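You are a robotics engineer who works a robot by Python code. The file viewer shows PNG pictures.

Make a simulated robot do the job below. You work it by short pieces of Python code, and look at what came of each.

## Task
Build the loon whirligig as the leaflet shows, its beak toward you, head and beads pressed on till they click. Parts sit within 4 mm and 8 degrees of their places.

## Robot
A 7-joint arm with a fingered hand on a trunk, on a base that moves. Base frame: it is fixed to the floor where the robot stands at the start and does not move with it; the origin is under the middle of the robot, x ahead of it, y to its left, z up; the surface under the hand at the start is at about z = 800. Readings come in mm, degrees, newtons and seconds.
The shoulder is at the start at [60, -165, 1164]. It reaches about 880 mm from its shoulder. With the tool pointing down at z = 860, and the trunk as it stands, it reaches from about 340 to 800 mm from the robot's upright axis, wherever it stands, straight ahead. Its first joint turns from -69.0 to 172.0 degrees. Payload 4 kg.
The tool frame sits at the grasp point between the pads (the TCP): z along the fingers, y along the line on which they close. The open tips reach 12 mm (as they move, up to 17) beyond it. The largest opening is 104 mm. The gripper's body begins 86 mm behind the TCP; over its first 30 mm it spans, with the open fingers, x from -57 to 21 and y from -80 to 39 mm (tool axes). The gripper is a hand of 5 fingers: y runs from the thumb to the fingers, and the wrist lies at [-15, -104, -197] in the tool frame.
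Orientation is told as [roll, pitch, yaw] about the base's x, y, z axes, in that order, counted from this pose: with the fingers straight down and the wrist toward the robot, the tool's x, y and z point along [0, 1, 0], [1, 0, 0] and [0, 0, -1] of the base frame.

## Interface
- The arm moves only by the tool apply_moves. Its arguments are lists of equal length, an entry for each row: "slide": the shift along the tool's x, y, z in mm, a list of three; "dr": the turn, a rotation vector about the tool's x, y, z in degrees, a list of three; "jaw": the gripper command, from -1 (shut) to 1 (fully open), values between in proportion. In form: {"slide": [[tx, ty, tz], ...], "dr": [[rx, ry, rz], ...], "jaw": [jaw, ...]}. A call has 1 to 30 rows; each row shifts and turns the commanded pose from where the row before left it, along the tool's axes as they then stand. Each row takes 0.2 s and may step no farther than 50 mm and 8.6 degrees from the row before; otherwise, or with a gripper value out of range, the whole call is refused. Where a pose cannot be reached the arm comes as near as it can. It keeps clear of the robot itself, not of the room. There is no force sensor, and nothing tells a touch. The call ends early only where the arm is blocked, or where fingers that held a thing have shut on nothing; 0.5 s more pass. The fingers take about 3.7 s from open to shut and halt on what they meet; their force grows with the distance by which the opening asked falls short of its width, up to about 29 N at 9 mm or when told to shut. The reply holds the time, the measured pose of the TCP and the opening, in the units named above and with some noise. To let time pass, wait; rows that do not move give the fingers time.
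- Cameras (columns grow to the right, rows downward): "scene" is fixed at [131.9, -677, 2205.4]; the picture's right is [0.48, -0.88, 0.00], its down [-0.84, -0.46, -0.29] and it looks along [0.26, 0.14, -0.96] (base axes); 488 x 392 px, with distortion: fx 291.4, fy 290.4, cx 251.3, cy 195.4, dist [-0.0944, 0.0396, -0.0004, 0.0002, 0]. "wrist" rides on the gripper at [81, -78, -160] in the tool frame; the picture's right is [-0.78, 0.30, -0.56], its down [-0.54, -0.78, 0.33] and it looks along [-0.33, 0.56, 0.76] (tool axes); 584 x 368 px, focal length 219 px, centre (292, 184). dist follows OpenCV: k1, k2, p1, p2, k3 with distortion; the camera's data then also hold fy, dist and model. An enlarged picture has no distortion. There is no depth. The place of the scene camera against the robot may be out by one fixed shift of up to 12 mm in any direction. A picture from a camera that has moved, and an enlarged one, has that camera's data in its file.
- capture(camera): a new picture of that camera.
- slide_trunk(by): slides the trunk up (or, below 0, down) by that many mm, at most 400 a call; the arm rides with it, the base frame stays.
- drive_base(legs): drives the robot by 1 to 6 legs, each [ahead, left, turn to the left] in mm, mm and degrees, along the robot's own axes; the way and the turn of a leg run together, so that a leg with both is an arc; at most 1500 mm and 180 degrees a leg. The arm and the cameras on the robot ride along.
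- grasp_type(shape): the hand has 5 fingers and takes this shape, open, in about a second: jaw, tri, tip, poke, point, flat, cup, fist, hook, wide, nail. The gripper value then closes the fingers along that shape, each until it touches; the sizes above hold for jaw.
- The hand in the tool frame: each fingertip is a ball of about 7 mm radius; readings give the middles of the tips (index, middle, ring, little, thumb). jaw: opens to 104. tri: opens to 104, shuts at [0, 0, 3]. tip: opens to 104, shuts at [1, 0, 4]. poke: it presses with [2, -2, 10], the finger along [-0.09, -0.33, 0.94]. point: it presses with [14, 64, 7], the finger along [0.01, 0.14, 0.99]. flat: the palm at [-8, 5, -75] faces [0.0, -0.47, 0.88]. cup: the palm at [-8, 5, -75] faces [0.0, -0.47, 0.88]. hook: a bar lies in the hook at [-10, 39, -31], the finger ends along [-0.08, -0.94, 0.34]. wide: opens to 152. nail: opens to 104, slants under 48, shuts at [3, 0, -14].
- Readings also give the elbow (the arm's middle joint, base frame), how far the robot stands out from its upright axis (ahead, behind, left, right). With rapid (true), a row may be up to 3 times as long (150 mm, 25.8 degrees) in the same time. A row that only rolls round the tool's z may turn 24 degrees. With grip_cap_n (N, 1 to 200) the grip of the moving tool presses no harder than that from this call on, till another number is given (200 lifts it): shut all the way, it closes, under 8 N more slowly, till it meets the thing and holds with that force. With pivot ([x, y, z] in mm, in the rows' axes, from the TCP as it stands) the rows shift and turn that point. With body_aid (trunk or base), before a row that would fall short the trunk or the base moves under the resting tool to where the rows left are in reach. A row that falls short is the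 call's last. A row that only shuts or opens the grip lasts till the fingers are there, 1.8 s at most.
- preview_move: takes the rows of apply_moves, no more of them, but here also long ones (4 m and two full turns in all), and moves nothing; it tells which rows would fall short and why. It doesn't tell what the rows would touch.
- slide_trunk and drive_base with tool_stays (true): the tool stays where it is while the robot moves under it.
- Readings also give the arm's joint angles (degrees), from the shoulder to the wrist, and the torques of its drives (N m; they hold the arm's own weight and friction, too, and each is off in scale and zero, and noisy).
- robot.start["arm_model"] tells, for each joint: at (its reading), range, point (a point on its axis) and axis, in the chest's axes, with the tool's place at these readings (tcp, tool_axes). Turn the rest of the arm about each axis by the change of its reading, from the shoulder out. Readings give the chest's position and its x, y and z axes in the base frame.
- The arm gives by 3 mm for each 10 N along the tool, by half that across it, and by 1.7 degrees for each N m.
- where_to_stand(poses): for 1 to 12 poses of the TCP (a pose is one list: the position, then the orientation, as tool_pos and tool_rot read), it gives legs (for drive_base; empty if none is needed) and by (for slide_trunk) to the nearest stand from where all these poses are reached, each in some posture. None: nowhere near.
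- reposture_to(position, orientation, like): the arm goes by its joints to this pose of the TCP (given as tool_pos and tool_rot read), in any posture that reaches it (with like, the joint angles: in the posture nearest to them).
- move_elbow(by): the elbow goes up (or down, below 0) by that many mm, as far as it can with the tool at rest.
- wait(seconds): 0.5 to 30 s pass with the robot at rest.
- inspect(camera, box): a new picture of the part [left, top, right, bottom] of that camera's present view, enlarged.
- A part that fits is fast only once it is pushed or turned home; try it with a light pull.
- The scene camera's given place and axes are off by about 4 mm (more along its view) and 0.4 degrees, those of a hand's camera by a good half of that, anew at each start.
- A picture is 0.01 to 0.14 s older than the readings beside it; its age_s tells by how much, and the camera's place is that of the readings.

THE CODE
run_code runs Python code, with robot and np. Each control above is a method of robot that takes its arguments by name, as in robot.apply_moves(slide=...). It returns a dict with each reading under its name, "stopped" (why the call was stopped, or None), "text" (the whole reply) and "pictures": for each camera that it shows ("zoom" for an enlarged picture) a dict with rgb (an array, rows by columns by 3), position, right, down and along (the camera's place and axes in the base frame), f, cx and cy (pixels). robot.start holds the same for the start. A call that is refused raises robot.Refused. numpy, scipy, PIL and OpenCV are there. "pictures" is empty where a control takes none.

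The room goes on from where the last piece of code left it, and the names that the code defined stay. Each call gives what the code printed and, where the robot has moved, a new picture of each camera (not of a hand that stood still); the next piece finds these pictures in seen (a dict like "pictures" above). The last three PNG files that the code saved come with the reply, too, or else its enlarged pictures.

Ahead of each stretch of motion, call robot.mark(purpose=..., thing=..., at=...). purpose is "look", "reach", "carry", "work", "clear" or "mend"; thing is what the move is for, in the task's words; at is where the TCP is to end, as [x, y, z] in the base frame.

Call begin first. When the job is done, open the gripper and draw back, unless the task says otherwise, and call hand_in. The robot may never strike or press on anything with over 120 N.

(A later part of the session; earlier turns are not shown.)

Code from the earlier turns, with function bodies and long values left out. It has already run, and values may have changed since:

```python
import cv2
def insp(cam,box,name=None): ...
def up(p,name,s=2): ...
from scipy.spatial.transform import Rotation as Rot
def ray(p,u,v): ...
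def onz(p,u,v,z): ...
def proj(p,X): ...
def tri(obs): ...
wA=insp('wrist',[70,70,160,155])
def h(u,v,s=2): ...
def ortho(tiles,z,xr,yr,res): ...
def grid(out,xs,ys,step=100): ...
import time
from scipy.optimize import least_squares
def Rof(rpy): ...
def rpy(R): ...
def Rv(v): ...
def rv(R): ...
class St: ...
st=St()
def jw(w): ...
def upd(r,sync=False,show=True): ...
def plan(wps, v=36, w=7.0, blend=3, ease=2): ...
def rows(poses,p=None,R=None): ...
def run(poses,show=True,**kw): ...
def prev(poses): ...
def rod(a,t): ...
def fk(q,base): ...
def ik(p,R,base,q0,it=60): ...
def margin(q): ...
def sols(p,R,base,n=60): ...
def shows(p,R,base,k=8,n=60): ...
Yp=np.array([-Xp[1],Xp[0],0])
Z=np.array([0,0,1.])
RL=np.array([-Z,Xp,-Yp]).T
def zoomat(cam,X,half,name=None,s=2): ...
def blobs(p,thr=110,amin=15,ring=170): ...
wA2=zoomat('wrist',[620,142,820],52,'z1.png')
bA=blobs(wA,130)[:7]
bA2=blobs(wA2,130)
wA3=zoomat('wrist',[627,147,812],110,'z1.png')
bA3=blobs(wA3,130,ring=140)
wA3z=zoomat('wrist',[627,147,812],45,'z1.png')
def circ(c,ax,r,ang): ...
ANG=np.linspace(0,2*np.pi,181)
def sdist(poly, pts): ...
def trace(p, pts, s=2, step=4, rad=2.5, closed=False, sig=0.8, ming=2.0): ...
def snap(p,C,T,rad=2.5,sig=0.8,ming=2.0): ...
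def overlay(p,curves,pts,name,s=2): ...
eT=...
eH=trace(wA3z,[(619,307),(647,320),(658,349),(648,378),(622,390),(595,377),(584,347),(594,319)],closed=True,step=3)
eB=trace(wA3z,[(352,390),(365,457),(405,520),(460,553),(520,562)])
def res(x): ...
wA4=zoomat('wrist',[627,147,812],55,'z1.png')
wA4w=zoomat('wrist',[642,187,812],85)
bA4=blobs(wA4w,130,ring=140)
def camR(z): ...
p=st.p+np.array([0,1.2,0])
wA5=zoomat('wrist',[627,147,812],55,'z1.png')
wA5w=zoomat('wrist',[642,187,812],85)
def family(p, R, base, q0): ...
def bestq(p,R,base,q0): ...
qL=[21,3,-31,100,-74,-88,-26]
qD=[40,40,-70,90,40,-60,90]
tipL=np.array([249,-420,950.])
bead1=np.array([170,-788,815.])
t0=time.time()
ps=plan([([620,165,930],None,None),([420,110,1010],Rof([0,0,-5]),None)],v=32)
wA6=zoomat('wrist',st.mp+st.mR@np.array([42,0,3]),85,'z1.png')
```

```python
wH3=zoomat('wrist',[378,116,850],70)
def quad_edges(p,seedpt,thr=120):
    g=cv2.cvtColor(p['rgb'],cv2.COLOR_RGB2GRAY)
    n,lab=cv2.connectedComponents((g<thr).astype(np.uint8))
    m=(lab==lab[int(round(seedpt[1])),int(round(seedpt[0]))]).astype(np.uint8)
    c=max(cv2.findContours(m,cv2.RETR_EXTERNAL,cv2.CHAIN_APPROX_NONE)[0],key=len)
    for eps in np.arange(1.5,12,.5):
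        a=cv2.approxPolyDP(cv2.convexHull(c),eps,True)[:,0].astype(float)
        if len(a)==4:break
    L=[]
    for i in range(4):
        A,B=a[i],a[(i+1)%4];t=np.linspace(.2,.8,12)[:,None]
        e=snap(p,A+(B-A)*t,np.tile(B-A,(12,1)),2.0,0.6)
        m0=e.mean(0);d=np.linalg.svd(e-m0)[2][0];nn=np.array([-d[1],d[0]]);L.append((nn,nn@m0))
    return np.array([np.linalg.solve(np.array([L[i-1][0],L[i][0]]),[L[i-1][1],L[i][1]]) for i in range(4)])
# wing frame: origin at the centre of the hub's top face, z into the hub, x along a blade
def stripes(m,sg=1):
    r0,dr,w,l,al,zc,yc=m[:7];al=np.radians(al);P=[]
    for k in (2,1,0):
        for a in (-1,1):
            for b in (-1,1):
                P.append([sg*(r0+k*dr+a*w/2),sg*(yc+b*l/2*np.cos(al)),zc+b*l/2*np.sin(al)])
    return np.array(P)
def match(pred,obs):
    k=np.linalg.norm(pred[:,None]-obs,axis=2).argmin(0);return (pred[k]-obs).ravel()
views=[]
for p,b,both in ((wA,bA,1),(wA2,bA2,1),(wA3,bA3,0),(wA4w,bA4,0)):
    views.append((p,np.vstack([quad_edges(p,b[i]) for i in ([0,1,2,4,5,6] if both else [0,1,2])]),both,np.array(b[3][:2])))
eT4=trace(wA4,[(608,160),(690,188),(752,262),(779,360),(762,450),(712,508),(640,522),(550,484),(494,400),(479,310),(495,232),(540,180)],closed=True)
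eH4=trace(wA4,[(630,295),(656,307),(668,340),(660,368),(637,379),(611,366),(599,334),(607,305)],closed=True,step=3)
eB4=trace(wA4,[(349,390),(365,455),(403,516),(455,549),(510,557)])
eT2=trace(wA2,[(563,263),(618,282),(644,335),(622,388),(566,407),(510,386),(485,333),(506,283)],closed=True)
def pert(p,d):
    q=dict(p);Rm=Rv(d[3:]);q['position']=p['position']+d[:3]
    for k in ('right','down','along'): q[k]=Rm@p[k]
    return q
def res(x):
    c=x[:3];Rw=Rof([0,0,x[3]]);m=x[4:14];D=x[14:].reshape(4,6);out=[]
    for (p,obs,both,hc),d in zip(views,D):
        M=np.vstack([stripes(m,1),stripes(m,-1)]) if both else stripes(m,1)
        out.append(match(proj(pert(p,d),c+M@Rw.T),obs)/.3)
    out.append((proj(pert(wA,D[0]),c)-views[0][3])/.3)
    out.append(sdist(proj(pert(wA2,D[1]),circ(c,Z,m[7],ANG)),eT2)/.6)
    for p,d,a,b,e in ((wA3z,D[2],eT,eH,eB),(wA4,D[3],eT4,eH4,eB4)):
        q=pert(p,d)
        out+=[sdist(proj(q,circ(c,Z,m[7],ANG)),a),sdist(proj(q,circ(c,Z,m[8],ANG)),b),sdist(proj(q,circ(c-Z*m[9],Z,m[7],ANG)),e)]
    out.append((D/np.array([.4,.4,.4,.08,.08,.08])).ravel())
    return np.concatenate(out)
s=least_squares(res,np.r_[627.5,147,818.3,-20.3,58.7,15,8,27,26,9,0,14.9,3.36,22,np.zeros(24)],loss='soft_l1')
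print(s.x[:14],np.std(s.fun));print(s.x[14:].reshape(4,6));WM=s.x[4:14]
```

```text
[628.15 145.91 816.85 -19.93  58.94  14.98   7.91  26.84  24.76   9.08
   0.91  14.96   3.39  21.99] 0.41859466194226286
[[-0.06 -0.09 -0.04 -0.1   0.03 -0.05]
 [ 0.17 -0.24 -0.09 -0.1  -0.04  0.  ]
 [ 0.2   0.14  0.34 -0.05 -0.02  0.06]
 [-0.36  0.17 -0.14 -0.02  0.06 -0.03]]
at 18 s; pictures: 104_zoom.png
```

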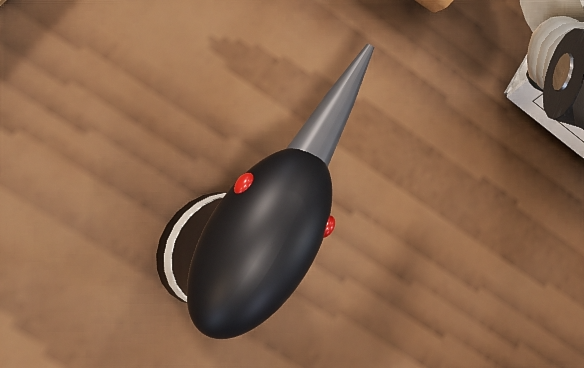

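```python
HE=[wA,wA2,wA3,wA4,wA5,wA6]
Ct=np.mean([z['tR'].T@(z['position']-z['tp']) for z in HE],0);CR=Rot.from_matrix(np.array([z['tR'].T@camR(z) for z in HE])).mean().as_matrix()
print(Ct)
def intool(z):
    q=dict(z);q['position']=Ct;q['right'],q['down'],q['along']=CR.T;return q
def arc_edges(p,c,ax,r,sel,rad=3,ming=4,n=72):
    a=np.linspace(0,2*np.pi,n,endpoint=False);P=circ(c,ax,r,a);P2=circ(c,ax,r,a+.01)
    k=sel(P-c);C=proj(p,P[k]);T=proj(p,P2[k])-C
    return snap(p,C,T,rad,.7,ming)
def azsel(*rs):
    def f(D):
        az=np.degrees(np.arctan2(D[:,1],D[:,0]));return np.any([((az-a)%360)<=(b-a) for a,b in rs],0)
    return f
def wing_in_hand(x0=None,name='z1.png',thr=120):
    z=intool(zoomat('wrist',st.mp+st.mR@np.array([42,0,3]),85))
    b=[q for q in blobs(z,thr,ring=thr+5) if q[2]>1500][:3]
    obs=np.vstack([quad_edges(z,q,thr) for q in b]);M=stripes(WM)
    x=np.array([0,-2,-3,0,0,-7.]) if x0 is None else x0
    cen=np.array([q[:2] for q in b])
    x=least_squares(lambda y:np.r_[(proj(z,y[:3]+M.reshape(3,4,3).mean(1)@Rv(y[3:]).T)-cen).ravel(),(y-x)*[1,1,1,1,1,.1]],x).x
    x=least_squares(lambda x:match(proj(z,x[:3]+M@Rv(x[3:]).T),obs),x).x
    z2=intool(zoomat('wrist',st.mp+st.mR@np.array([0,0,3]),48))
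    for rad in (6,2.5):
        c=x[:3];ax=Rv(x[3:])[:,2]
        e1=arc_edges(z2,c,ax,WM[7],azsel((55,150),(-70,-40)),rad);e2=arc_edges(z2,c,ax,WM[8],azsel((0,360)),rad,n=36);e3=arc_edges(z2,c+ax*WM[9],ax,WM[7],azsel((-50,-25)),rad)
        def res(x):
            c=x[:3];Rw=Rv(x[3:]);ax=Rw[:,2]
            return np.r_[match(proj(z,c+M@Rw.T),obs)/.25,sdist(proj(z2,circ(c,ax,WM[7],ANG)),e1)/.6,sdist(proj(z2,circ(c,ax,WM[8],ANG)),e2)/.6,sdist(proj(z2,circ(c+ax*WM[9],ax,WM[7],ANG)),e3)/.6 if len(e3) else []]
        s=least_squares(res,x,loss='soft_l1');x=s.x
    c=x[:3];ax=Rv(x[3:])[:,2]
    print('wing in hand',x,'sd',np.sqrt(np.diag(np.linalg.inv(s.jac.T@s.jac))),'rms',np.std(s.fun).round(2),'mouth',c+ax*22)
    if name: overlay(z2,[circ(c,ax,WM[7],ANG),circ(c,ax,WM[8],ANG),circ(c+ax*22,ax,WM[7],ANG),circ(c+ax*22,ax,WM[8],ANG)],[e1,e2,e3],name)
    return x
xw=wing_in_hand()
def base():
    x,y,hd=st.r['robot x, y, heading'];return np.array([x,y,hd])
def legs_to(goals):
    b=base();L=[]
    for g in goals:
        d=np.array(g[:2])-b[:2];t=g[2]-b[2];a=np.radians(b[2]+t/2)
        k=1 if abs(t)<1e-3 else np.radians(t/2)/np.sin(np.radians(t/2))
        L.append([round(float(k*(d[0]*np.cos(a)+d[1]*np.sin(a))),1),round(float(k*(-d[0]*np.sin(a)+d[1]*np.cos(a))),1),round(float(t),1)]);b=np.array(g,float)
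    return L
L=legs_to([(-200,-130,-13)]);print(L)
upd(robot.drive_base(legs=L),sync=True);
```

```text
[  81.3   -78.75 -159.71]
wing in hand [  8.86 -21.32   3.15 -21.07  10.94   7.77] sd [0.16 0.15 0.41 2.15 0.66 0.19] rms 61.75 mouth [ 12.39 -13.2   23.29]
[[-187.7, -155.5, -13.1]]
time_s: 20.2
tool_pos: [230.2, -120.8, 1011.3]
tool_rot: [0.0, 0.0, -18.2]
grip_width: 19.1
shape: tri
fingertips: [[8.5, 14.0, 3.8], [-7.7, 17.0, 4.6], [-24.8, -3.8, -66.2], [-37.1, -6.0, -71.1], [1.6, -18.5, 3.1]]
joint angles: [101.1, 10.0, -90.9, 118.5, 65.8, -100.2, 111.2]
joint torques: [14.32, 0.93, 6.73, -1.08, -0.71, -0.12, -0.09]
elbow: [132.0, -422.2, 1227.5]
trunk travel left (down, up): [-659.0, 251.0]
robot x, y, heading: [-203.8, -133.0, -13.3]
stands out: [475.0, 240.0, 240.0, 267.0]
chest position: [-202.2, -134.9, 1163.8]
chest axes: [[0.9738, -0.2275, -0.0023], [0.2275, 0.9738, 0.0011], [0.002, -0.0016, 1.0]]
stopped None cmd [ 230.2 -120.8 1011.3] err [0. 0. 0.] [0. 0. 0.]
at 20 s; pictures: scene, wrist, z1.png
```

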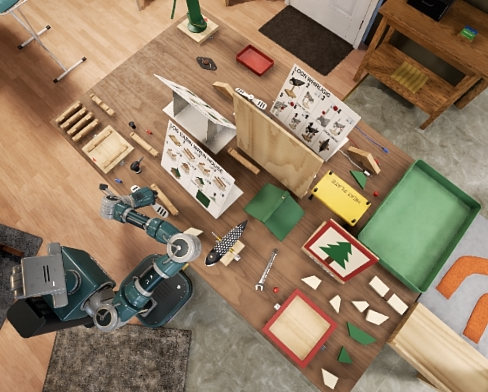

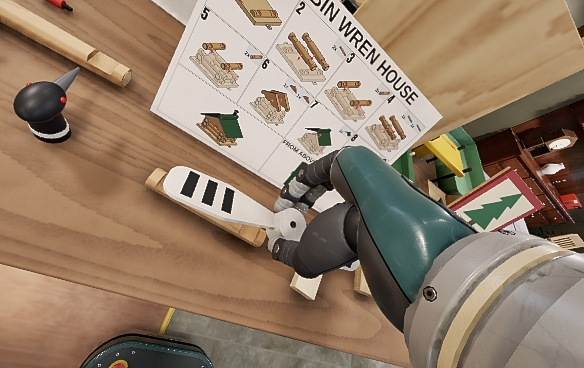

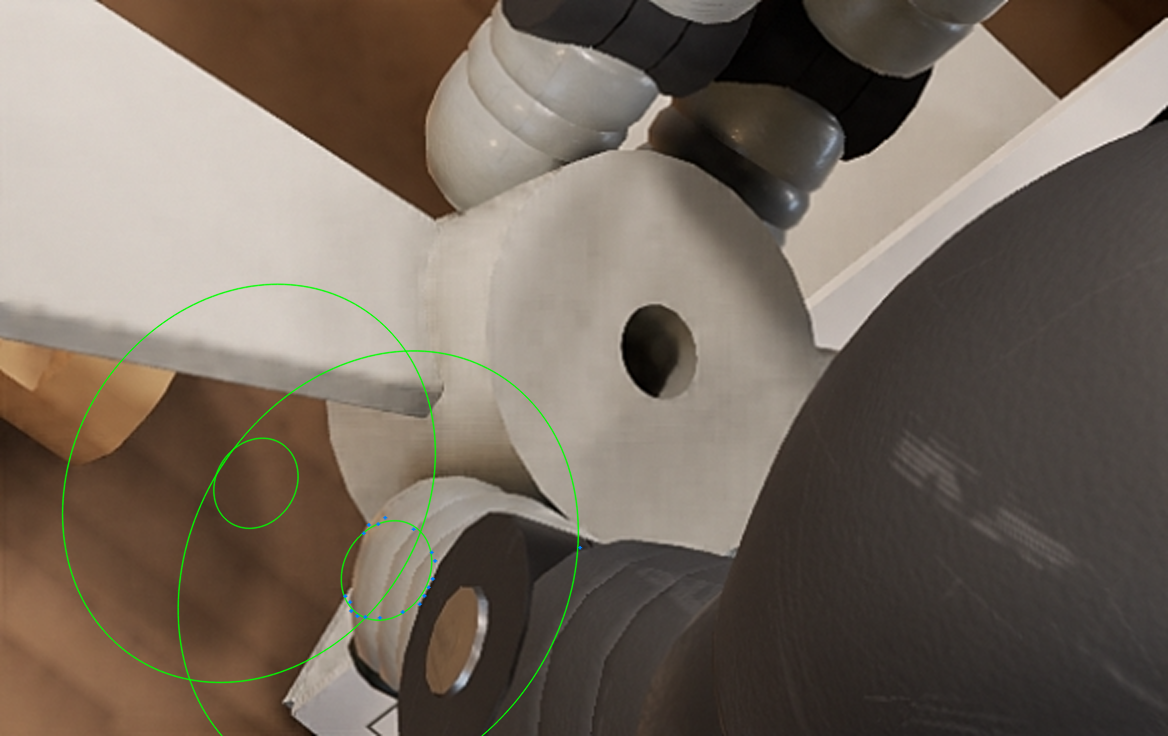

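```python
z=intool(zoomat('wrist',st.mp+st.mR@np.array([42,0,3]),85))
b=[q for q in blobs(z,120,ring=125) if q[2]>1500][:3];print(b)
obs=np.vstack([quad_edges(z,q,120) for q in b]);print(obs)
x=np.array([0,-2,-3,0,0,-7.]);print(proj(z,x[:3]+stripes(WM)@Rv(x[3:]).T))
overlay(z,[x[:3]+stripes(WM)@Rv(x[3:]).T,circ(x[:3],Z,15,ANG)],[obs],'z1.png')
wH4=zoomat('wrist',[372,116,842],75,'z2.png')
```

```text
[(np.float64(100.44), np.float64(129.22), 3495), (np.float64(167.78), np.float64(158.08), 3117), (np.float64(230.02), np.float64(184.67), 2790)]
[[100.63  80.61]
 [135.02  96.33]
 [104.06 176.27]
 [ 63.84 160.01]
 [164.14 109.82]
 [196.16 124.46]
 [174.49 204.84]
 [137.62 189.77]
 [223.23 136.98]
 [252.88 150.66]
 [239.28 230.91]
 [205.1  217.1 ]]
[[ 83.11 173.67]
 [121.53  95.6 ]
 [ 43.1  157.22]
 [ 87.17  79.73]
 [154.51 203.01]
 [183.27 124.11]
 [117.5  187.8 ]
 [151.19 109.3 ]
 [220.7  230.21]
 [241.01 150.78]
 [186.36 216.1 ]
 [211.   136.92]]
at 20 s; pictures: z1.png, z2.png
```

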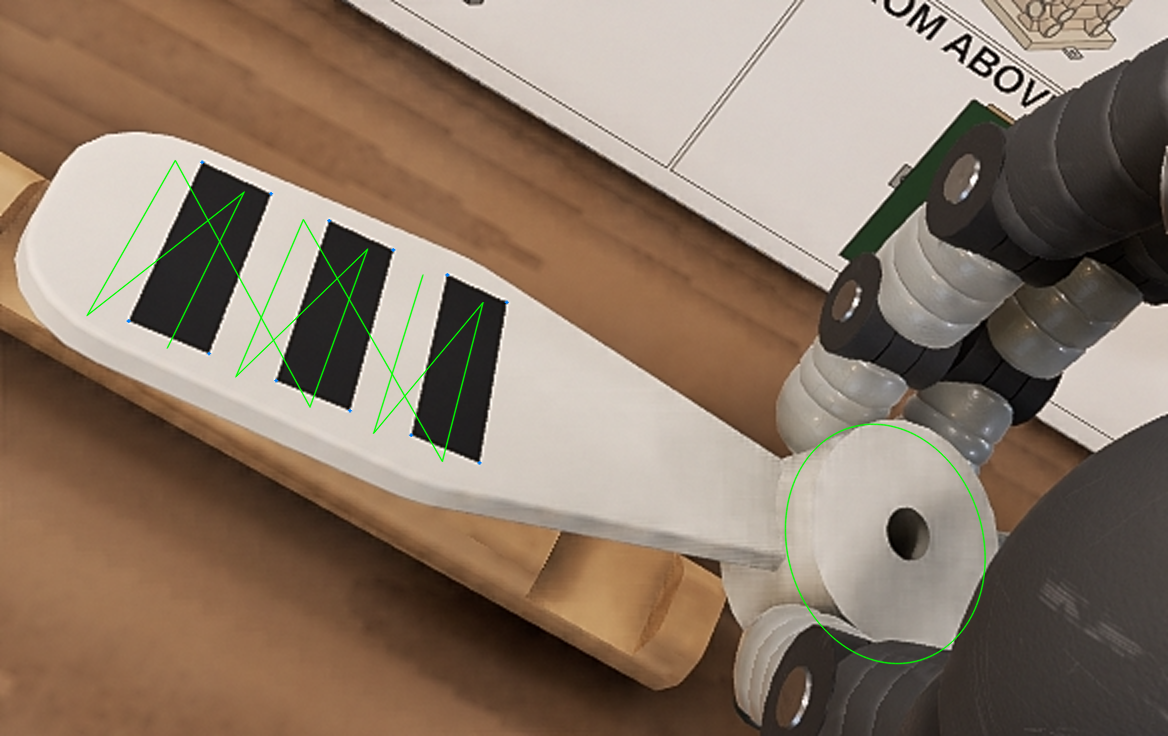

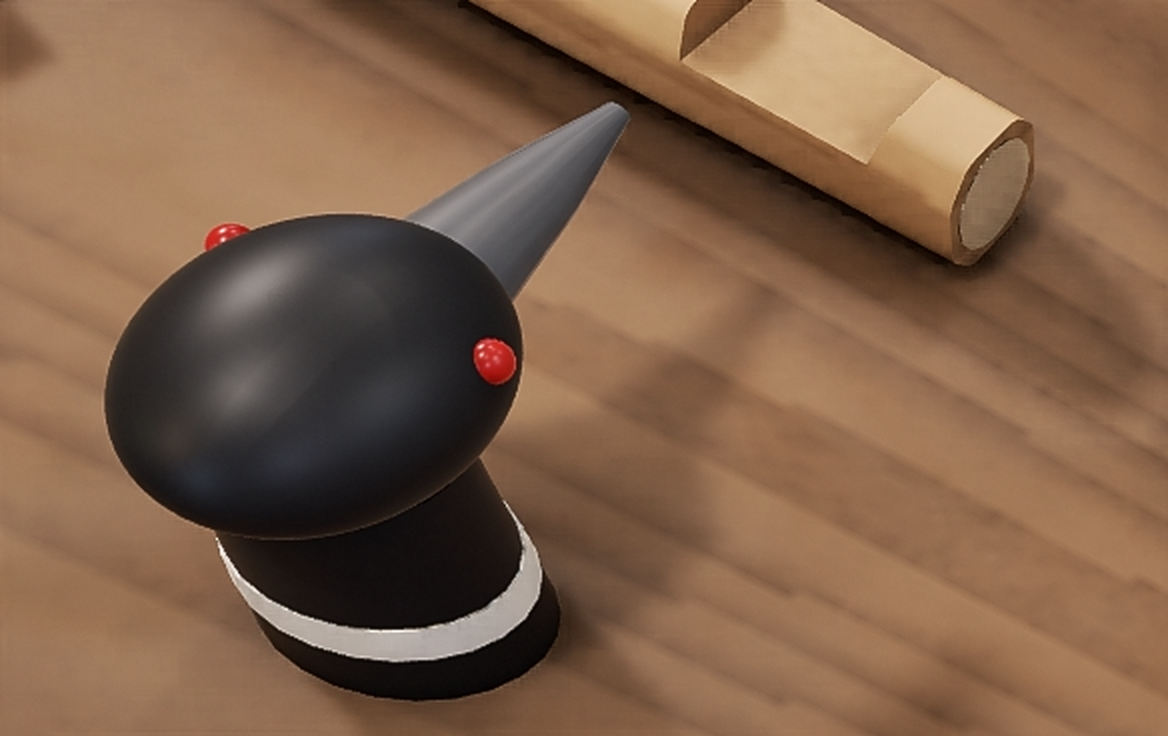

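```python
def wing_in_hand(x0=None,name='z1.png',thr=120):
    z=intool(zoomat('wrist',st.mp+st.mR@np.array([42,0,3]),85))
    bl=blobs(z,thr,ring=thr+5)
    b=[q for q in bl if q[2]>1500][:3]
    M=stripes(WM)
    x=np.array([-1,-1,-3,0,0,-7.]) if x0 is None else x0
    pr=proj(z,x[:3]+M@Rv(x[3:]).T).reshape(3,4,2);obs=[]
    for q,pq in zip(b,pr):
        o=quad_edges(z,q,thr);k=np.linalg.norm((pq-pq.mean(0))[:,None]-(o-o.mean(0)),axis=2).argmin(1);obs.append(o[k])
    obs=np.vstack(obs)
    x=least_squares(lambda y:np.r_[(proj(z,y[:3]+M@Rv(y[3:]).T)-obs).ravel(),(y-x)*.05],x).x
    z2=intool(zoomat('wrist',st.mp+st.mR@np.array([0,0,3]),48))
    for rad in (7,4,2.5):
        c=x[:3];ax=Rv(x[3:])[:,2]
        e1=arc_edges(z2,c,ax,WM[7],azsel((55,150),(-70,-40)),rad);e2=arc_edges(z2,c,ax,WM[8],azsel((0,360)),rad,n=36);e3=arc_edges(z2,c+ax*WM[9],ax,WM[7],azsel((-50,-25)),rad)
        def res(x):
            c=x[:3];Rw=Rv(x[3:]);ax=Rw[:,2]
            return np.r_[(proj(z,c+M@Rw.T)-obs).ravel()/.25,sdist(proj(z2,circ(c,ax,WM[7],ANG)),e1)/.6,sdist(proj(z2,circ(c,ax,WM[8],ANG)),e2)/.6,sdist(proj(z2,circ(c+ax*WM[9],ax,WM[7],ANG)),e3)/.6 if len(e3) else []]
        s=least_squares(res,x,loss='soft_l1');x=s.x
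    c=x[:3];ax=Rv(x[3:])[:,2]
    print('wing in hand',x,'sd',np.sqrt(np.diag(np.linalg.inv(s.jac.T@s.jac))),'rms',np.std(s.fun).round(2),'mouth',c+ax*22)
    if name: overlay(z2,[circ(c,ax,WM[7],ANG),circ(c,ax,WM[8],ANG),circ(c+ax*22,ax,WM[7],ANG),circ(c+ax*22,ax,WM[8],ANG)],[e1,e2,e3],name)
    return x
xw=wing_in_hand()
pre=np.array([249,-420,945.])+110*Yp
ps=plan([(pre,RL@Rv([0,0,7]),None)])
prev(ps)
b1=(-202.2,-134.9,-13.2,1163.8)
q=np.array(st.r['joint angles'])
for p_,R_,j_ in ps:
    q,e=ik(p_,R_,b1,q);print(np.round(q),round(e,1),np.round(fk(q,b1)[2][3]),bestq(p_,R_,b1,q))
```

```text
wing in hand [-3.03  0.83 -1.7   0.69  2.37 -8.4 ] sd [0.02 0.03 0.06 0.09 0.08 0.04] rms 0.59 mouth [-2.14  0.5  20.28]
15 would fall short: row 15 (row 15: joint 3, 6 at its end (1 is at the shoulder); short by 5.0 mm and 2.0 degrees; another posture of the arm reaches the last pose; with body_aid the robot looks for a place from which the rows are in reach)
fingertips at the last pose, as now bent (base frame): [[288.0, -320.0, 937.0], [288.0, -321.0, 954.0], [282.0, -247.0, 969.0], [280.0, -242.0, 980.0], [255.0, -312.0, 941.0]]
[ 101.   10.  -92.  118.   66. -101.  110.] 0.0 [ 132. -419. 1231.] (26, array([ 117.,    8., -105.,  118.,   76.,  -85.,  115.]))
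[ 102.    9.  -93.  116.   67. -103.  107.] 0.0 [ 133. -413. 1236.] (28, array([ 118.,    6., -106.,  116.,   77.,  -87.,  113.]))
[ 103.    7.  -96.  114.   68. -106.  104.] 0.0 [ 135. -402. 1241.] (25, array([ 119.,    4., -108.,  114.,   79.,  -90.,  109.]))
[ 104.    5.  -99.  112.   69. -108.  101.] 0.0 [ 137. -391. 1245.] (23, array([ 119.,    1., -111.,  112.,   80.,  -92.,  105.]))
[ 105.    3. -102.  109.   69. -111.   98.] 0.0 [ 140. -380. 1248.] (20, array([ 119.,   -1., -114.,  109.,   81.,  -95.,  102.]))
[ 105.    1. -105.  107.   69. -113.   94.] 0.0 [ 142. -369. 1248.] (18, array([ 119.,   -4., -117.,  107.,   81.,  -97.,   99.]))
[ 105.   -1. -109.  105.   68. -115.   91.] 0.0 [ 144. -358. 1248.] (16, array([ 119.,   -7., -121.,  105.,   81.,  -99.,   96.]))
[ 107.   -3. -114.  103.   69. -115.   89.] 0.0 [ 145. -343. 1253.] (12, array([ 120.,  -11., -126.,  103.,   82., -100.,   93.]))
[ 108.   -6. -120.  101.   70. -115.   87.] 0.0 [ 145. -326. 1257.] (8, array([ 120.,  -15., -131.,  101.,   84., -100.,   90.]))
[ 108.   -9. -125.   99.   71. -115.   84.] 0.0 [ 146. -309. 1257.] (7, array([ 114.,  -14., -131.,   99.,   78., -108.,   87.]))
[ 108.  -12. -131.   96.   72. -115.   82.] 0.0 [ 146. -292. 1253.] (6, array([ 113.,  -17., -136.,   96.,   79., -108.,   84.]))
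[ 107.  -15. -137.   94.   72. -115.   80.] 0.0 [ 147. -276. 1246.] (2, array([ 112.,  -21., -142.,   94.,   79., -108.,   82.]))
[ 106.  -18. -143.   92.   72. -115.   77.] 0.0 [ 148. -260. 1236.] (0, array([ 106.,  -18., -143.,   92.,   72., -115.,   77.]))
[ 105.  -20. -147.   90.   72. -115.   76.] 0.1 [ 148. -251. 1228.] (0, array([ 105.,  -20., -147.,   90.,   72., -115.,   76.]))
[ 105.  -19. -147.   90.   71. -115.   74.] 9.9 [ 149. -256. 1227.] (-1, None)
at 20 s; pictures: scene, wrist, z1.png
```

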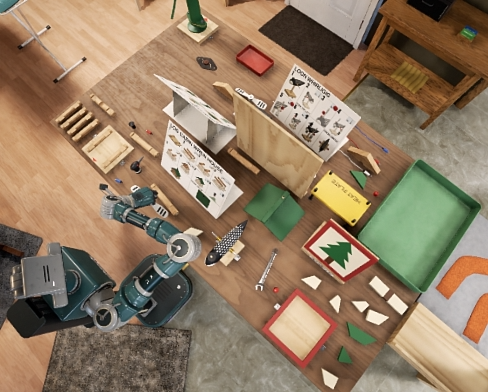

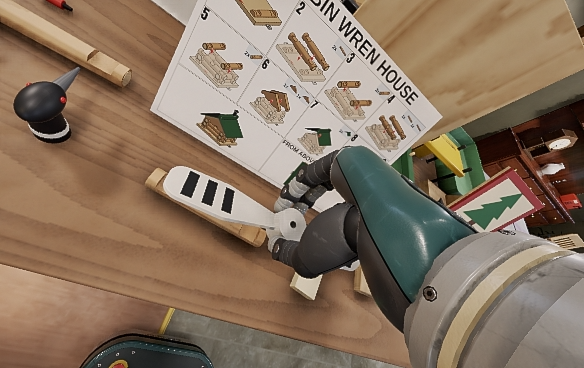

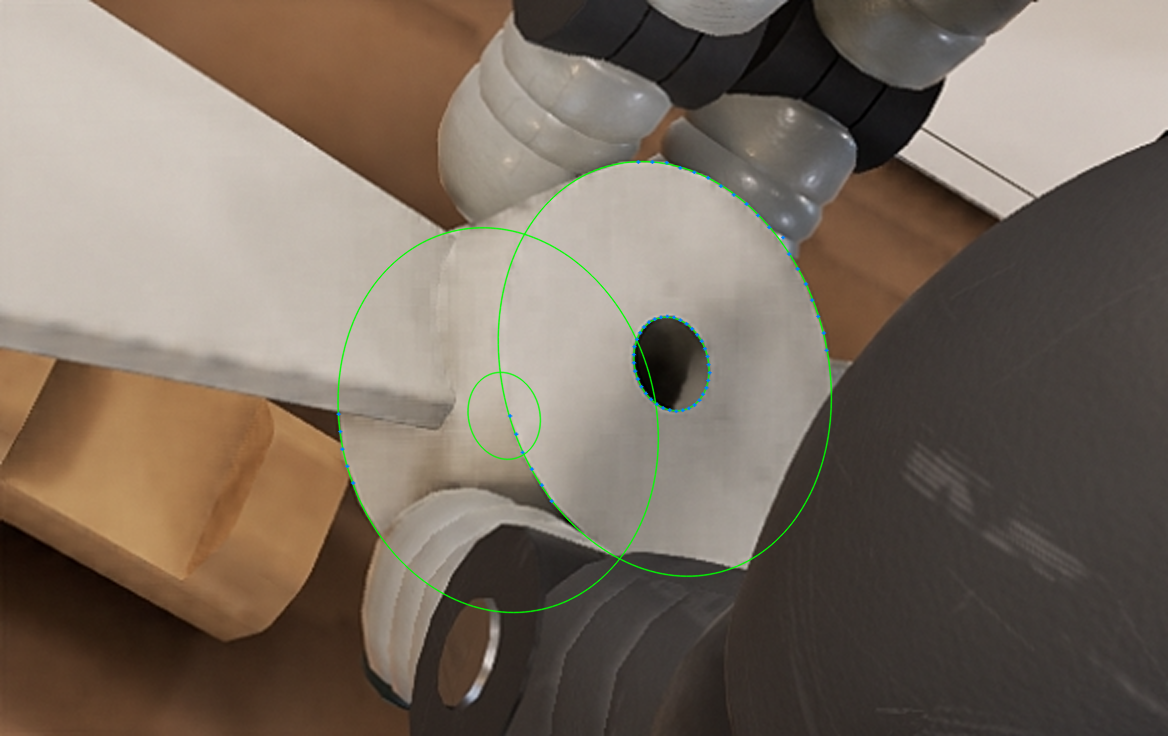

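```python
qU=[105,-19,-140,90,71,-110,74]
Rt=RL@Rv(xw[3:]).T
for zt in (1164,1080,1000,1250):
    for d in (90,60,20,-20):
        print(zt,d,bestq(np.array([249,-420,945.])+d*Yp,Rt,(*b1[:3],zt),qU),bestq(np.array([249,-420,945.])+d*Yp,Rt,(*b1[:3],zt),qL))
q0=np.array(st.r['joint angles'])
m,q1=bestq(np.array([240,-330,1000.]),Rt,b1,qL);print(m,q1)
for a in np.linspace(0,1,11):
    t,Q,pts,_=fk(q0+(q1-q0)*a,b1);print(round(a,1),np.round(t),np.round(pts[3]),np.round(pts[5]),np.round(Q[:,2],2))
```

```text
1164 90 (-1, None) (16, array([ 19.,  -7., -43.,  91., -91., -96., -15.]))
1164 60 (-1, None) (20, array([ 17.,  -3., -42.,  95., -89., -94., -15.]))
1164 20 (-1, None) (24, array([ 16.,   2., -39., 100., -86., -91., -16.]))
1164 -20 (-1, None) (26, array([ 14.,   6., -36., 104., -83., -89., -16.]))
1080 90 (0, array([ 117.,  -18., -146.,  100.,   74., -115.,   72.])) (15, array([ 25.,  -8., -43., 100., -89., -97., -28.]))
1080 60 (-1, None) (19, array([ 23.,  -4., -41., 104., -87., -95., -29.]))
1080 20 (-1, None) (23, array([ 22.,   0., -38., 108., -84., -92., -30.]))
1080 -20 (-1, None) (25, array([ 20.,   5., -34., 112., -80., -90., -30.]))
1000 90 (1, array([ 133.,  -20., -146.,  104.,   80., -107.,   66.])) (12, array([ 33., -11., -42., 104., -87., -98., -41.]))
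1000 60 (0, array([ 129.,   -9., -142.,  108.,   71., -115.,   66.])) (16, array([ 32.,  -7., -40., 108., -85., -96., -42.]))
1000 20 (1, array([ 130.,   -5., -145.,  113.,   68., -114.,   68.])) (20, array([ 30.,  -3., -36., 113., -81., -94., -43.]))
1000 -20 (0, array([ 129.,    2., -147.,  117.,   61., -114.,   68.])) (24, array([ 29.,   2., -32., 117., -77., -91., -44.]))
1250 90 (-1, None) (16, array([ 16.,  -7., -43.,  79., -92., -96.,  -0.]))
1250 60 (-1, None) (20, array([ 14.,  -3., -42.,  83., -90., -94.,  -1.]))
1250 20 (-1, None) (24, array([ 12.,   2., -39.,  88., -88., -91.,  -1.]))
1250 -20 (-1, None) (27, array([ 11.,   6., -36.,  92., -85., -88.,  -1.]))
17 [ 19.  -6. -45. 103. -92. -98. -26.]
0.0 [ 229. -119. 1011.] [ 132. -419. 1229.] [ 125. -100. 1208.] [ 0. -0. -1.]
0.1 [ 261.  -91. 1016.] [ 141. -412. 1183.] [ 130.  -92. 1197.] [ 0.14 -0.01 -0.99]
0.2 [ 292.  -74. 1025.] [ 143. -403. 1136.] [ 136.  -86. 1185.] [ 0.28 -0.03 -0.96]
0.3 [ 321.  -72. 1037.] [ 139. -392. 1089.] [ 143.  -83. 1173.] [ 0.43 -0.07 -0.9 ]
0.4 [ 346.  -86. 1048.] [ 128. -381. 1044.] [ 152.  -82. 1159.] [ 0.54 -0.17 -0.82]
0.5 [ 363. -117. 1053.] [ 110. -368. 1001.] [ 160.  -84. 1142.] [ 0.6  -0.32 -0.73]
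0.6 [ 369. -161. 1051.] [  87. -353.  961.] [ 169.  -88. 1122.] [ 0.58 -0.51 -0.64]
0.7 [ 359. -211. 1041.] [  59. -338.  926.] [ 177.  -94. 1097.] [ 0.46 -0.71 -0.53]
0.8 [ 332. -262. 1027.] [  26. -321.  895.] [ 182. -101. 1067.] [ 0.26 -0.88 -0.39]
0.9 [ 290. -305. 1013.] [ -11. -304.  870.] [ 184. -109. 1033.] [ 0.01 -0.98 -0.2 ]
1.0 [ 238. -333. 1003.] [ -51. -286.  851.] [ 181. -117.  994.] [-0.23 -0.97  0.04]
at 20 s; pictures: none, as the robot has not moved
```

```python
tp=np.array([288,-325,988.])
m,q1=bestq(tp,Rt,b1,qL);print(m,q1)
def leaf_clear(P):
    # distance in front of the log cabin leaflet's plane
    a=np.array([343,-375,800.]);b=np.array([479,-412,1062.]);n=np.cross(Yp,b-a);n/=np.linalg.norm(n);n*=-np.sign(n[0])
    return (P-a)@n
worst=1e9
for a in np.linspace(0,1,21):
    t,Q,pts,_=fk(q0+(q1-q0)*a,b1)
    P=t+np.array([[105,0,20],[-105,30,20],[0,50,-50],[81,-78,-160]])@Q.T
    worst=min(worst,leaf_clear(P).min())
print('clear',worst)
assert m>8 and worst>50
robot.mark(purpose='carry',thing='left wing',at=[243,-440,945])
upd(robot.reposture_to(position=[float(x) for x in tp],orientation=[float(x) for x in rpy(Rt)],like=[float(x) for x in q1]),sync=True)
st.p=tp.copy();st.R=Rt.copy()
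wL1=zoomat('wrist',[240,-450,945],45,'z1.png')
wL1w=zoomat('wrist',[230,-500,945],90,'z2.png')
```

```text
14 [ 24.  -9. -43.  91. -89. -96. -20.]
clear 27.080414713689176
Traceback (most recent call last):
  File "code29", line 14, in <module>
    assert m>8 and worst>50
           ^^^^^^^^^^^^^^^^
AssertionError
at 20 s; pictures: none, as the robot has not moved
```

```python
for tp in ([288,-325,988],[260,-325,1000],[240,-330,1040],[250,-340,1060],[200,-315,1010],[190,-320,1040],[270,-340,1070]):
    tp=np.array(tp,float);m,q1=bestq(tp,Rt,b1,qL);W=[]
    for a in np.linspace(0,1,21):
        t,Q,pts,_=fk(q0+(q1-q0)*a,b1)
        P=t+np.array([[105,0,20],[-105,30,20],[0,50,-50],[81,-78,-160]])@Q.T
        W.append(leaf_clear(P))
    vis=[]
    for X in ([249,-420,945],[241,-455,945]):
        x=Rt.T@(np.array(X)-tp);v=Ct+(x-Ct)*(9-Ct[2])/(x[2]-Ct[2]);vis.append((Rv(xw[3:]).T@(v-xw[:3]))[:2])
    print(tp,m,np.min(W,0),np.argmin(W,0),vis)
```

```text
[ 288. -325.  988.] 14 [ 27.08 110.69  98.74 156.95] [16 10 18 20] [array([ 65.42, -34.71]), array([ 69.82, -38.69])]
[ 260. -325. 1000.] 15 [ 50.9  122.37 126.86 188.08] [16 10 18 19] [array([ 72.5 , -15.62]), array([ 76.12, -22.06])]
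[ 240. -330. 1040.] 16 [ 80.67 140.55 158.91 221.41] [16  8 17 19] [array([99.12, -0.44]), array([99.44, -9.1 ])]
[ 250. -340. 1060.] 16 [ 80.96 144.39 158.71 218.58] [16  8 18 19] [array([113.51,  -6.68]), array([111.92, -14.78])]
[ 200. -315. 1010.] 15 [ 89.12 137.27 169.98 240.18] [15  8 16 19] [array([78.85, 26.31]), array([81.72, 14.5 ])]
[ 190. -320. 1040.] 15 [110.46 148.59 194.98 264.13] [15  7 16 19] [array([99.11, 35.6 ]), array([99.44, 22.23])]
[ 270. -340. 1070.] 15 [ 77.56 145.85 155.13 209.19] [16  8 18 20] [array([120.43, -21.56]), array([117.95, -27.59])]
at 20 s; pictures: none, as the robot has not moved
```

```python
tp=np.array([192,-320,1030.])
m,q1=bestq(tp,Rt,b1,qL);print(m,q1)
robot.mark(purpose='carry',thing='left wing',at=[243,-440,945])
upd(robot.reposture_to(position=[float(x) for x in tp],orientation=[float(x) for x in rpy(Rt)],like=[float(x) for x in q1]),sync=True)
st.p=tp.copy();st.R=Rt.copy()
wL1=zoomat('wrist',[240,-450,945],48,'z1.png')
wL1w=zoomat('wrist',[230,-500,945],100,'z2.png')
sL1=zoomat('scene',[230,-445,945],20,'z3.png')
```

```text
15 [  16.   -6.  -49.  113.  -96. -100.  -34.]
time_s: 21.6
tool_pos: [181.8, -122.1, 982.4]
tool_rot: [-13.3, -2.0, -19.8]
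grip_width: 1.9
shape: tri
fingertips: [[9.4, 7.1, 3.6], [-8.1, 6.5, 4.7], [-25.3, -6.8, -56.2], [-36.2, -9.2, -62.5], [0.3, -9.2, 2.9]]
joint angles: [107.2, -0.9, -99.3, 119.0, 74.9, -105.5, 119.4]
joint torques: [12.68, 2.04, 6.39, -0.62, -0.53, -0.69, 0.01]
elbow: [139.5, -359.7, 1263.9]
trunk travel left (down, up): [-659.0, 251.0]
robot x, y, heading: [-204.1, -133.3, -13.3]
stands out: [464.0, 240.0, 240.0, 240.0]
chest position: [-200.7, -136.1, 1164.0]
chest axes: [[0.9737, -0.2276, -0.0029], [0.2276, 0.9737, 0.0015], [0.0025, -0.0021, 1.0]]
stopped: the held thing left the tool; the commanded pose is now the measured one
stopped the held thing left the tool; the commanded pose is now the measured one cmd [ 181.8 -122.1  982.4] err [0. 0. 0.] [0. 0. 0.]
at 23 s; pictures: scene, wrist, z1.png, z2.png, z3.png
```

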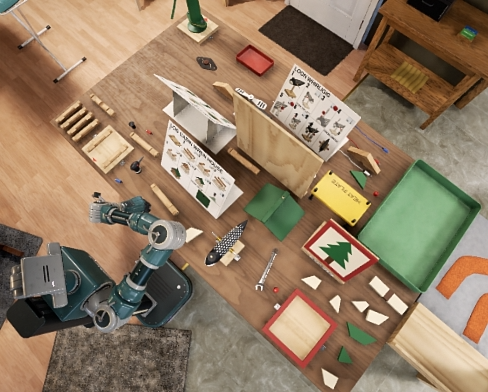

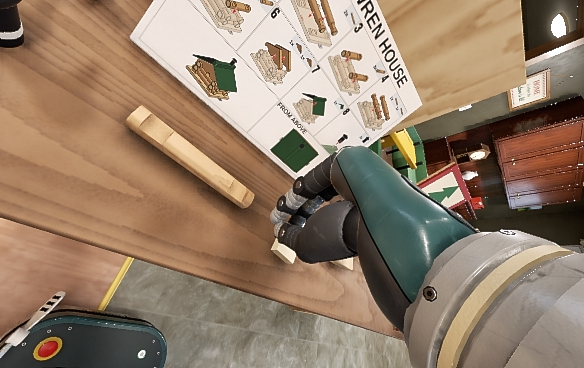

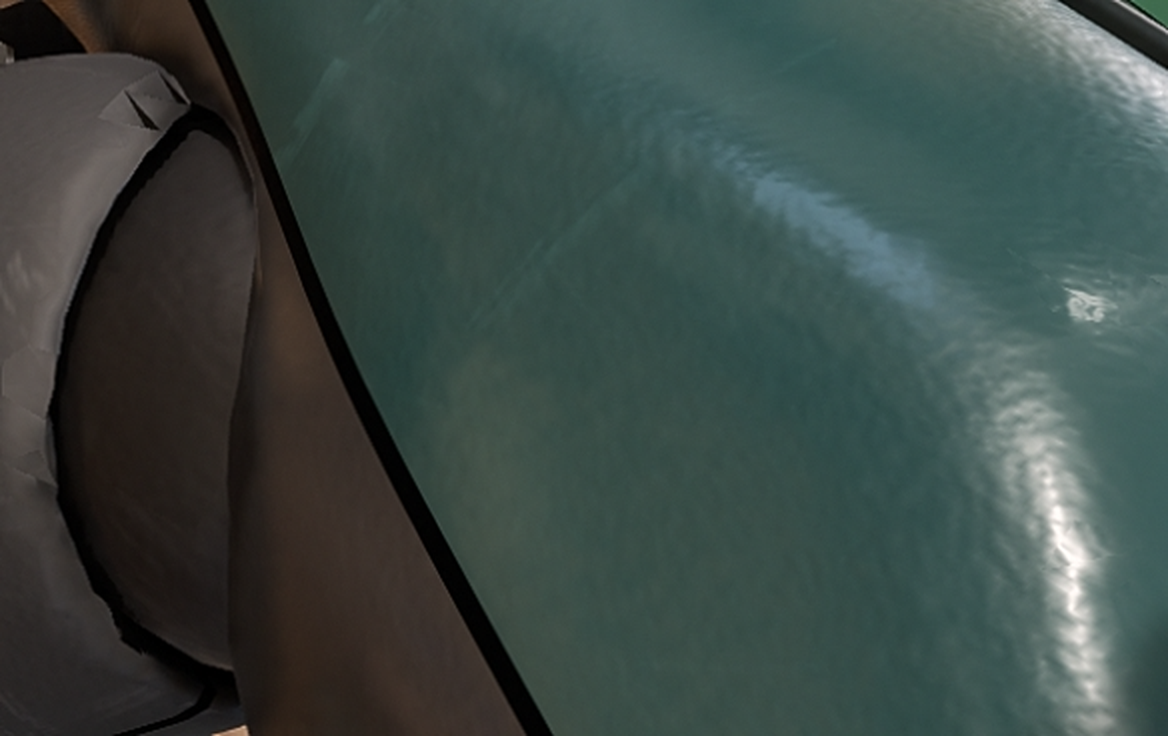

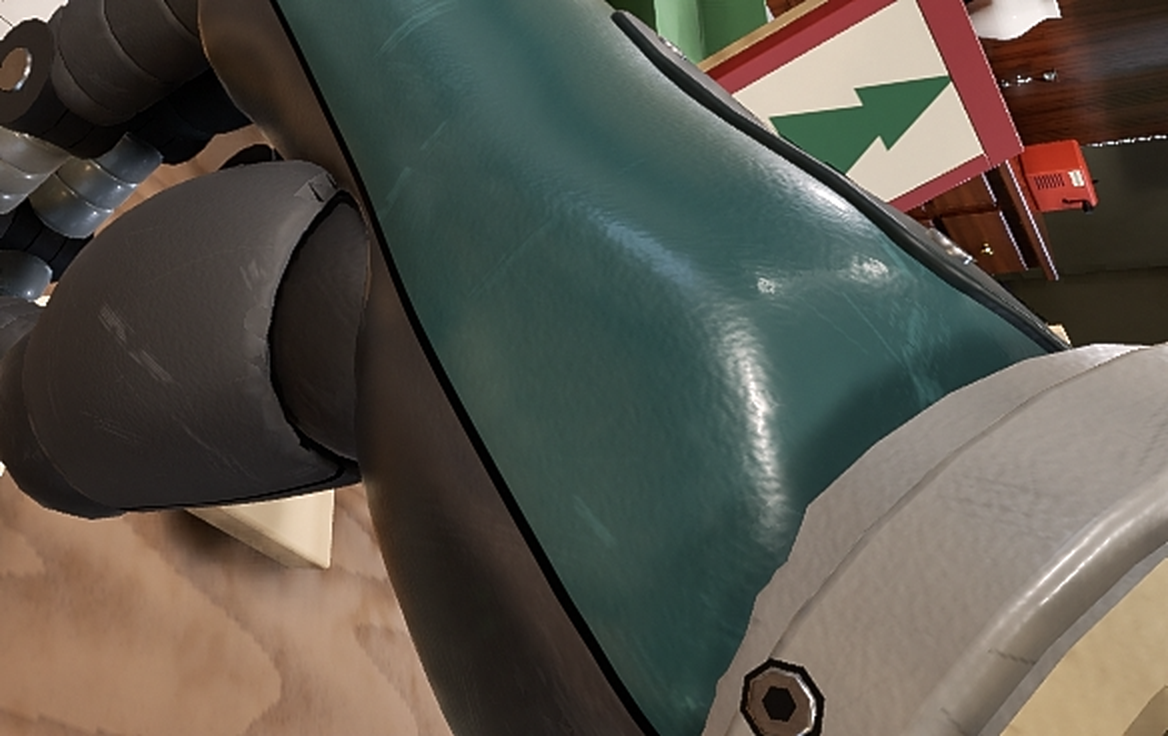

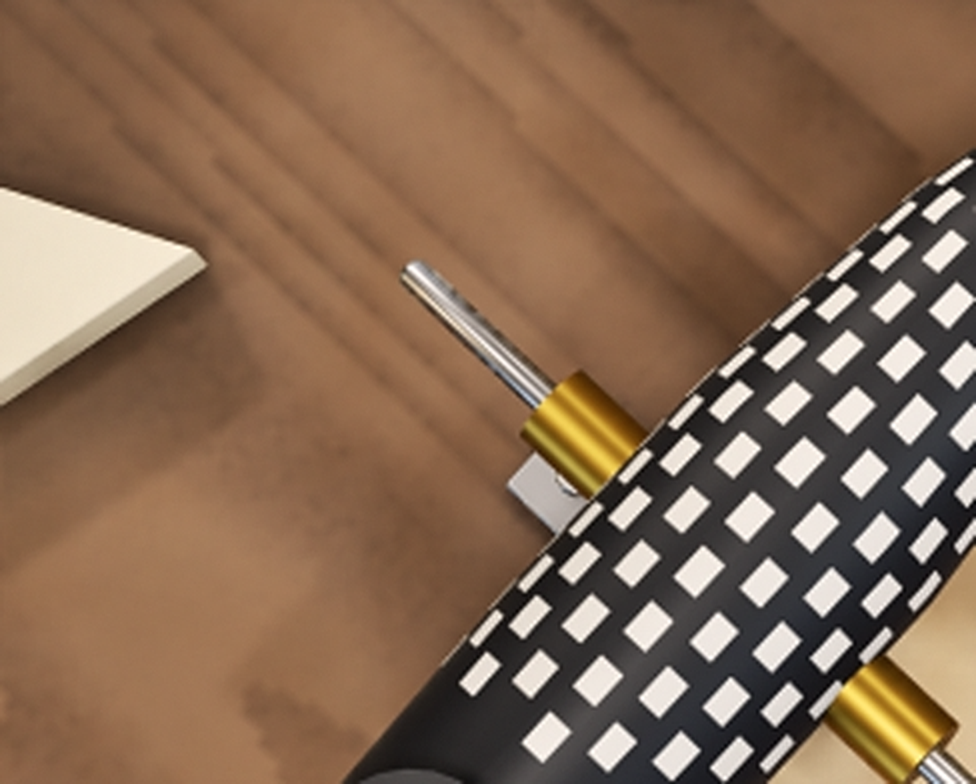

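```python
st.p=st.mp.copy();st.R=st.mR.copy()
wD=insp('wrist',[0,280,120,368]);up(wD,'z1.png')
up(insp('scene',[60,220,200,335]),'z2.png')
def quickpose(z,x):
    z=intool(z);b=[q for q in blobs(z,120,ring=125) if q[2]>1500][:3];M=stripes(WM)
    pr=proj(z,x[:3]+M@Rv(x[3:]).T).reshape(3,4,2);obs=[]
    for q,pq in zip(b,pr):
        o=quad_edges(z,q,120);k=np.linalg.norm((pq-pq.mean(0))[:,None]-(o-o.mean(0)),axis=2).argmin(1);obs.append(o[k])
    obs=np.vstack(obs)
    x=least_squares(lambda y:np.r_[(proj(z,y[:3]+M@Rv(y[3:]).T)-obs).ravel(),(y-x)*.05],x).x
    for rad in (5,2.5):
        e2=arc_edges(z,x[:3],Rv(x[3:])[:,2],WM[8],azsel((0,360)),rad,n=36)
        x=least_squares(lambda y:np.r_[(proj(z,y[:3]+M@Rv(y[3:]).T)-obs).ravel()/.25,sdist(proj(z,circ(y[:3],Rv(y[3:])[:,2],WM[8],ANG)),e2)/.6],x,loss='soft_l1').x
    return x
for zz in (wA4w,wA5w,wA6,z): print(quickpose(zz,xw))
up(insp('scene',[120,150,260,270]),'z3.png')
```

```text
[ 0.82  0.89 -1.46 -0.03  0.31 -0.44]
[-3.03  0.36 -1.62  0.35  1.17 -7.88]
[-3.03  0.88 -1.58  0.62  2.34 -8.44]
[-3.03  0.87 -1.63  0.63  2.34 -8.41]
at 24 s; pictures: z1.png, z2.png, z3.png
```

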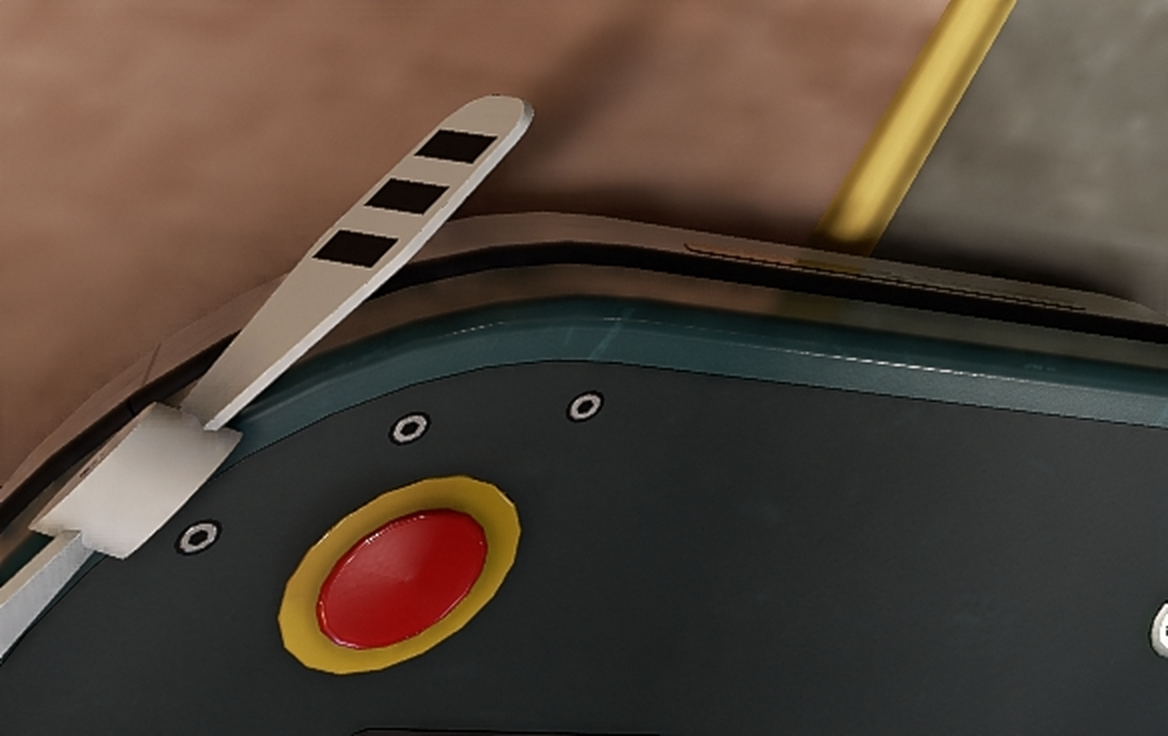

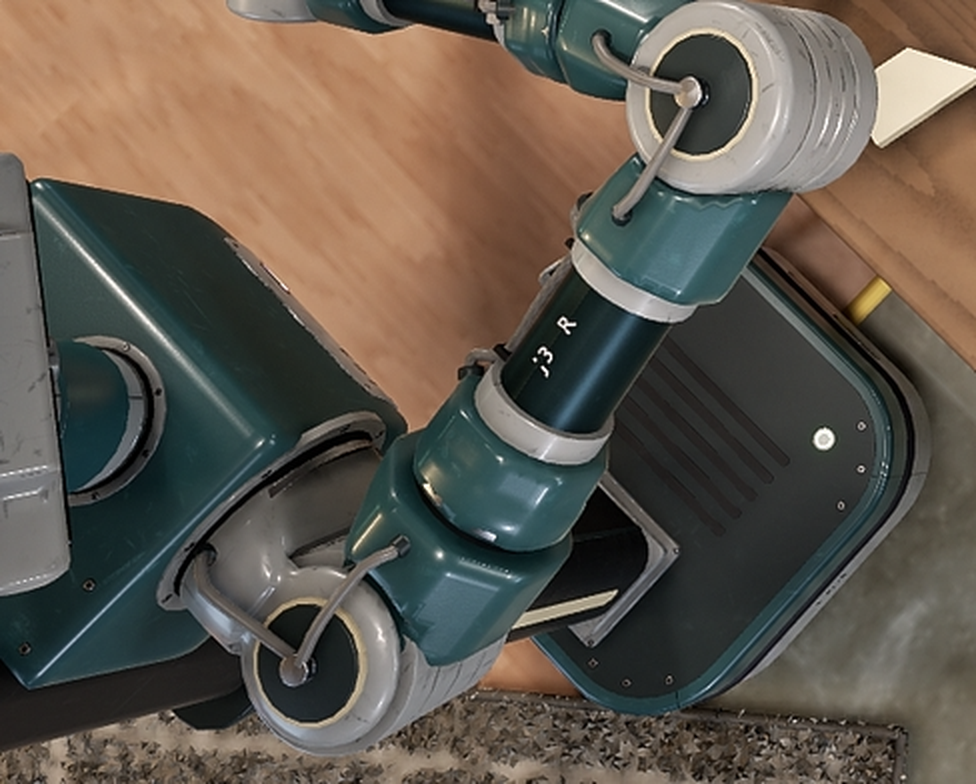

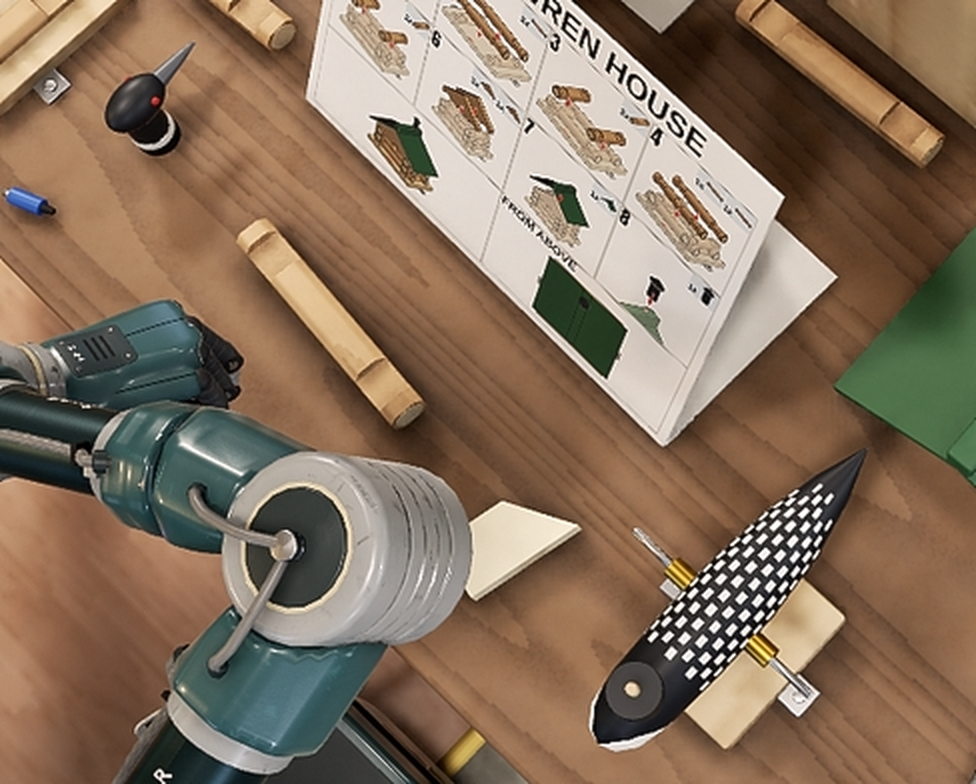

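```python
wD2=insp('wrist',[0,280,120,368]);print(np.abs(wD2['rgb'].astype(int)-wD['rgb']).mean())
pts=[(440,130),(497,138),(474,164),(414,156),(391,180),(450,187),(425,213),(364,206),(339,230),(399,238),(373,266),(312,258)]
obs=np.array([h(*p) for p in pts])
M=stripes(WM)
# model order per stripe: (inner,-),(inner,+),(outer,-),(outer,+)
for order in ([2,3,1,0],[3,2,0,1]):
    idx=np.concatenate([np.array(order)+4*k for k in range(3)])
    K=np.array([[wD['f'],0,wD['cx']],[0,wD['f'],wD['cy']],[0,0,1]])
    ok,rs,ts,er=cv2.solvePnPGeneric(M[idx].astype(np.float64),obs,K,None,flags=cv2.SOLVEPNP_IPPE)
    for r_,t_,e_ in zip(rs,ts,er):
        Rw=camR(wD)@cv2.Rodrigues(r_)[0];c=wD['position']+camR(wD)@t_.ravel()
        print(e_,'hub centre',c+Rw[:,2]*11,'x',Rw[:,0],'z',Rw[:,2],proj(wD,c+Rw[:,2]*11)*2)
print('button',onz(wD,*h(402,578),250),onz(wD,*h(402,578),200))
up(wD2,'z1.png');up(insp('wrist',[0,220,235,368]),'z2.png')
```

```text
2.9492676072066706
[0.3] hub centre [-20.4    7.71 245.51] x [ 0.87 -0.44 -0.23] z [-0.46 -0.89 -0.01] [138.87 475.42]
[0.47] hub centre [-21.1    9.69 222.52] x [ 0.9  -0.43  0.08] z [ 0.27  0.42 -0.87] [133.69 461.6 ]
[0.3] hub centre [-18.29  10.92 247.3 ] x [ 0.87 -0.44 -0.23] z [0.46 0.89 0.01] [124.63 469.6 ]
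[0.47] hub centre [-22.76   6.62 224.93] x [ 0.9  -0.43  0.08] z [-0.27 -0.42  0.87] [146.36 468.69]
button [-52.72 -53.82 250.  ] [-63.97 -57.85 200.  ]
at 24 s; pictures: z1.png, z2.png
```

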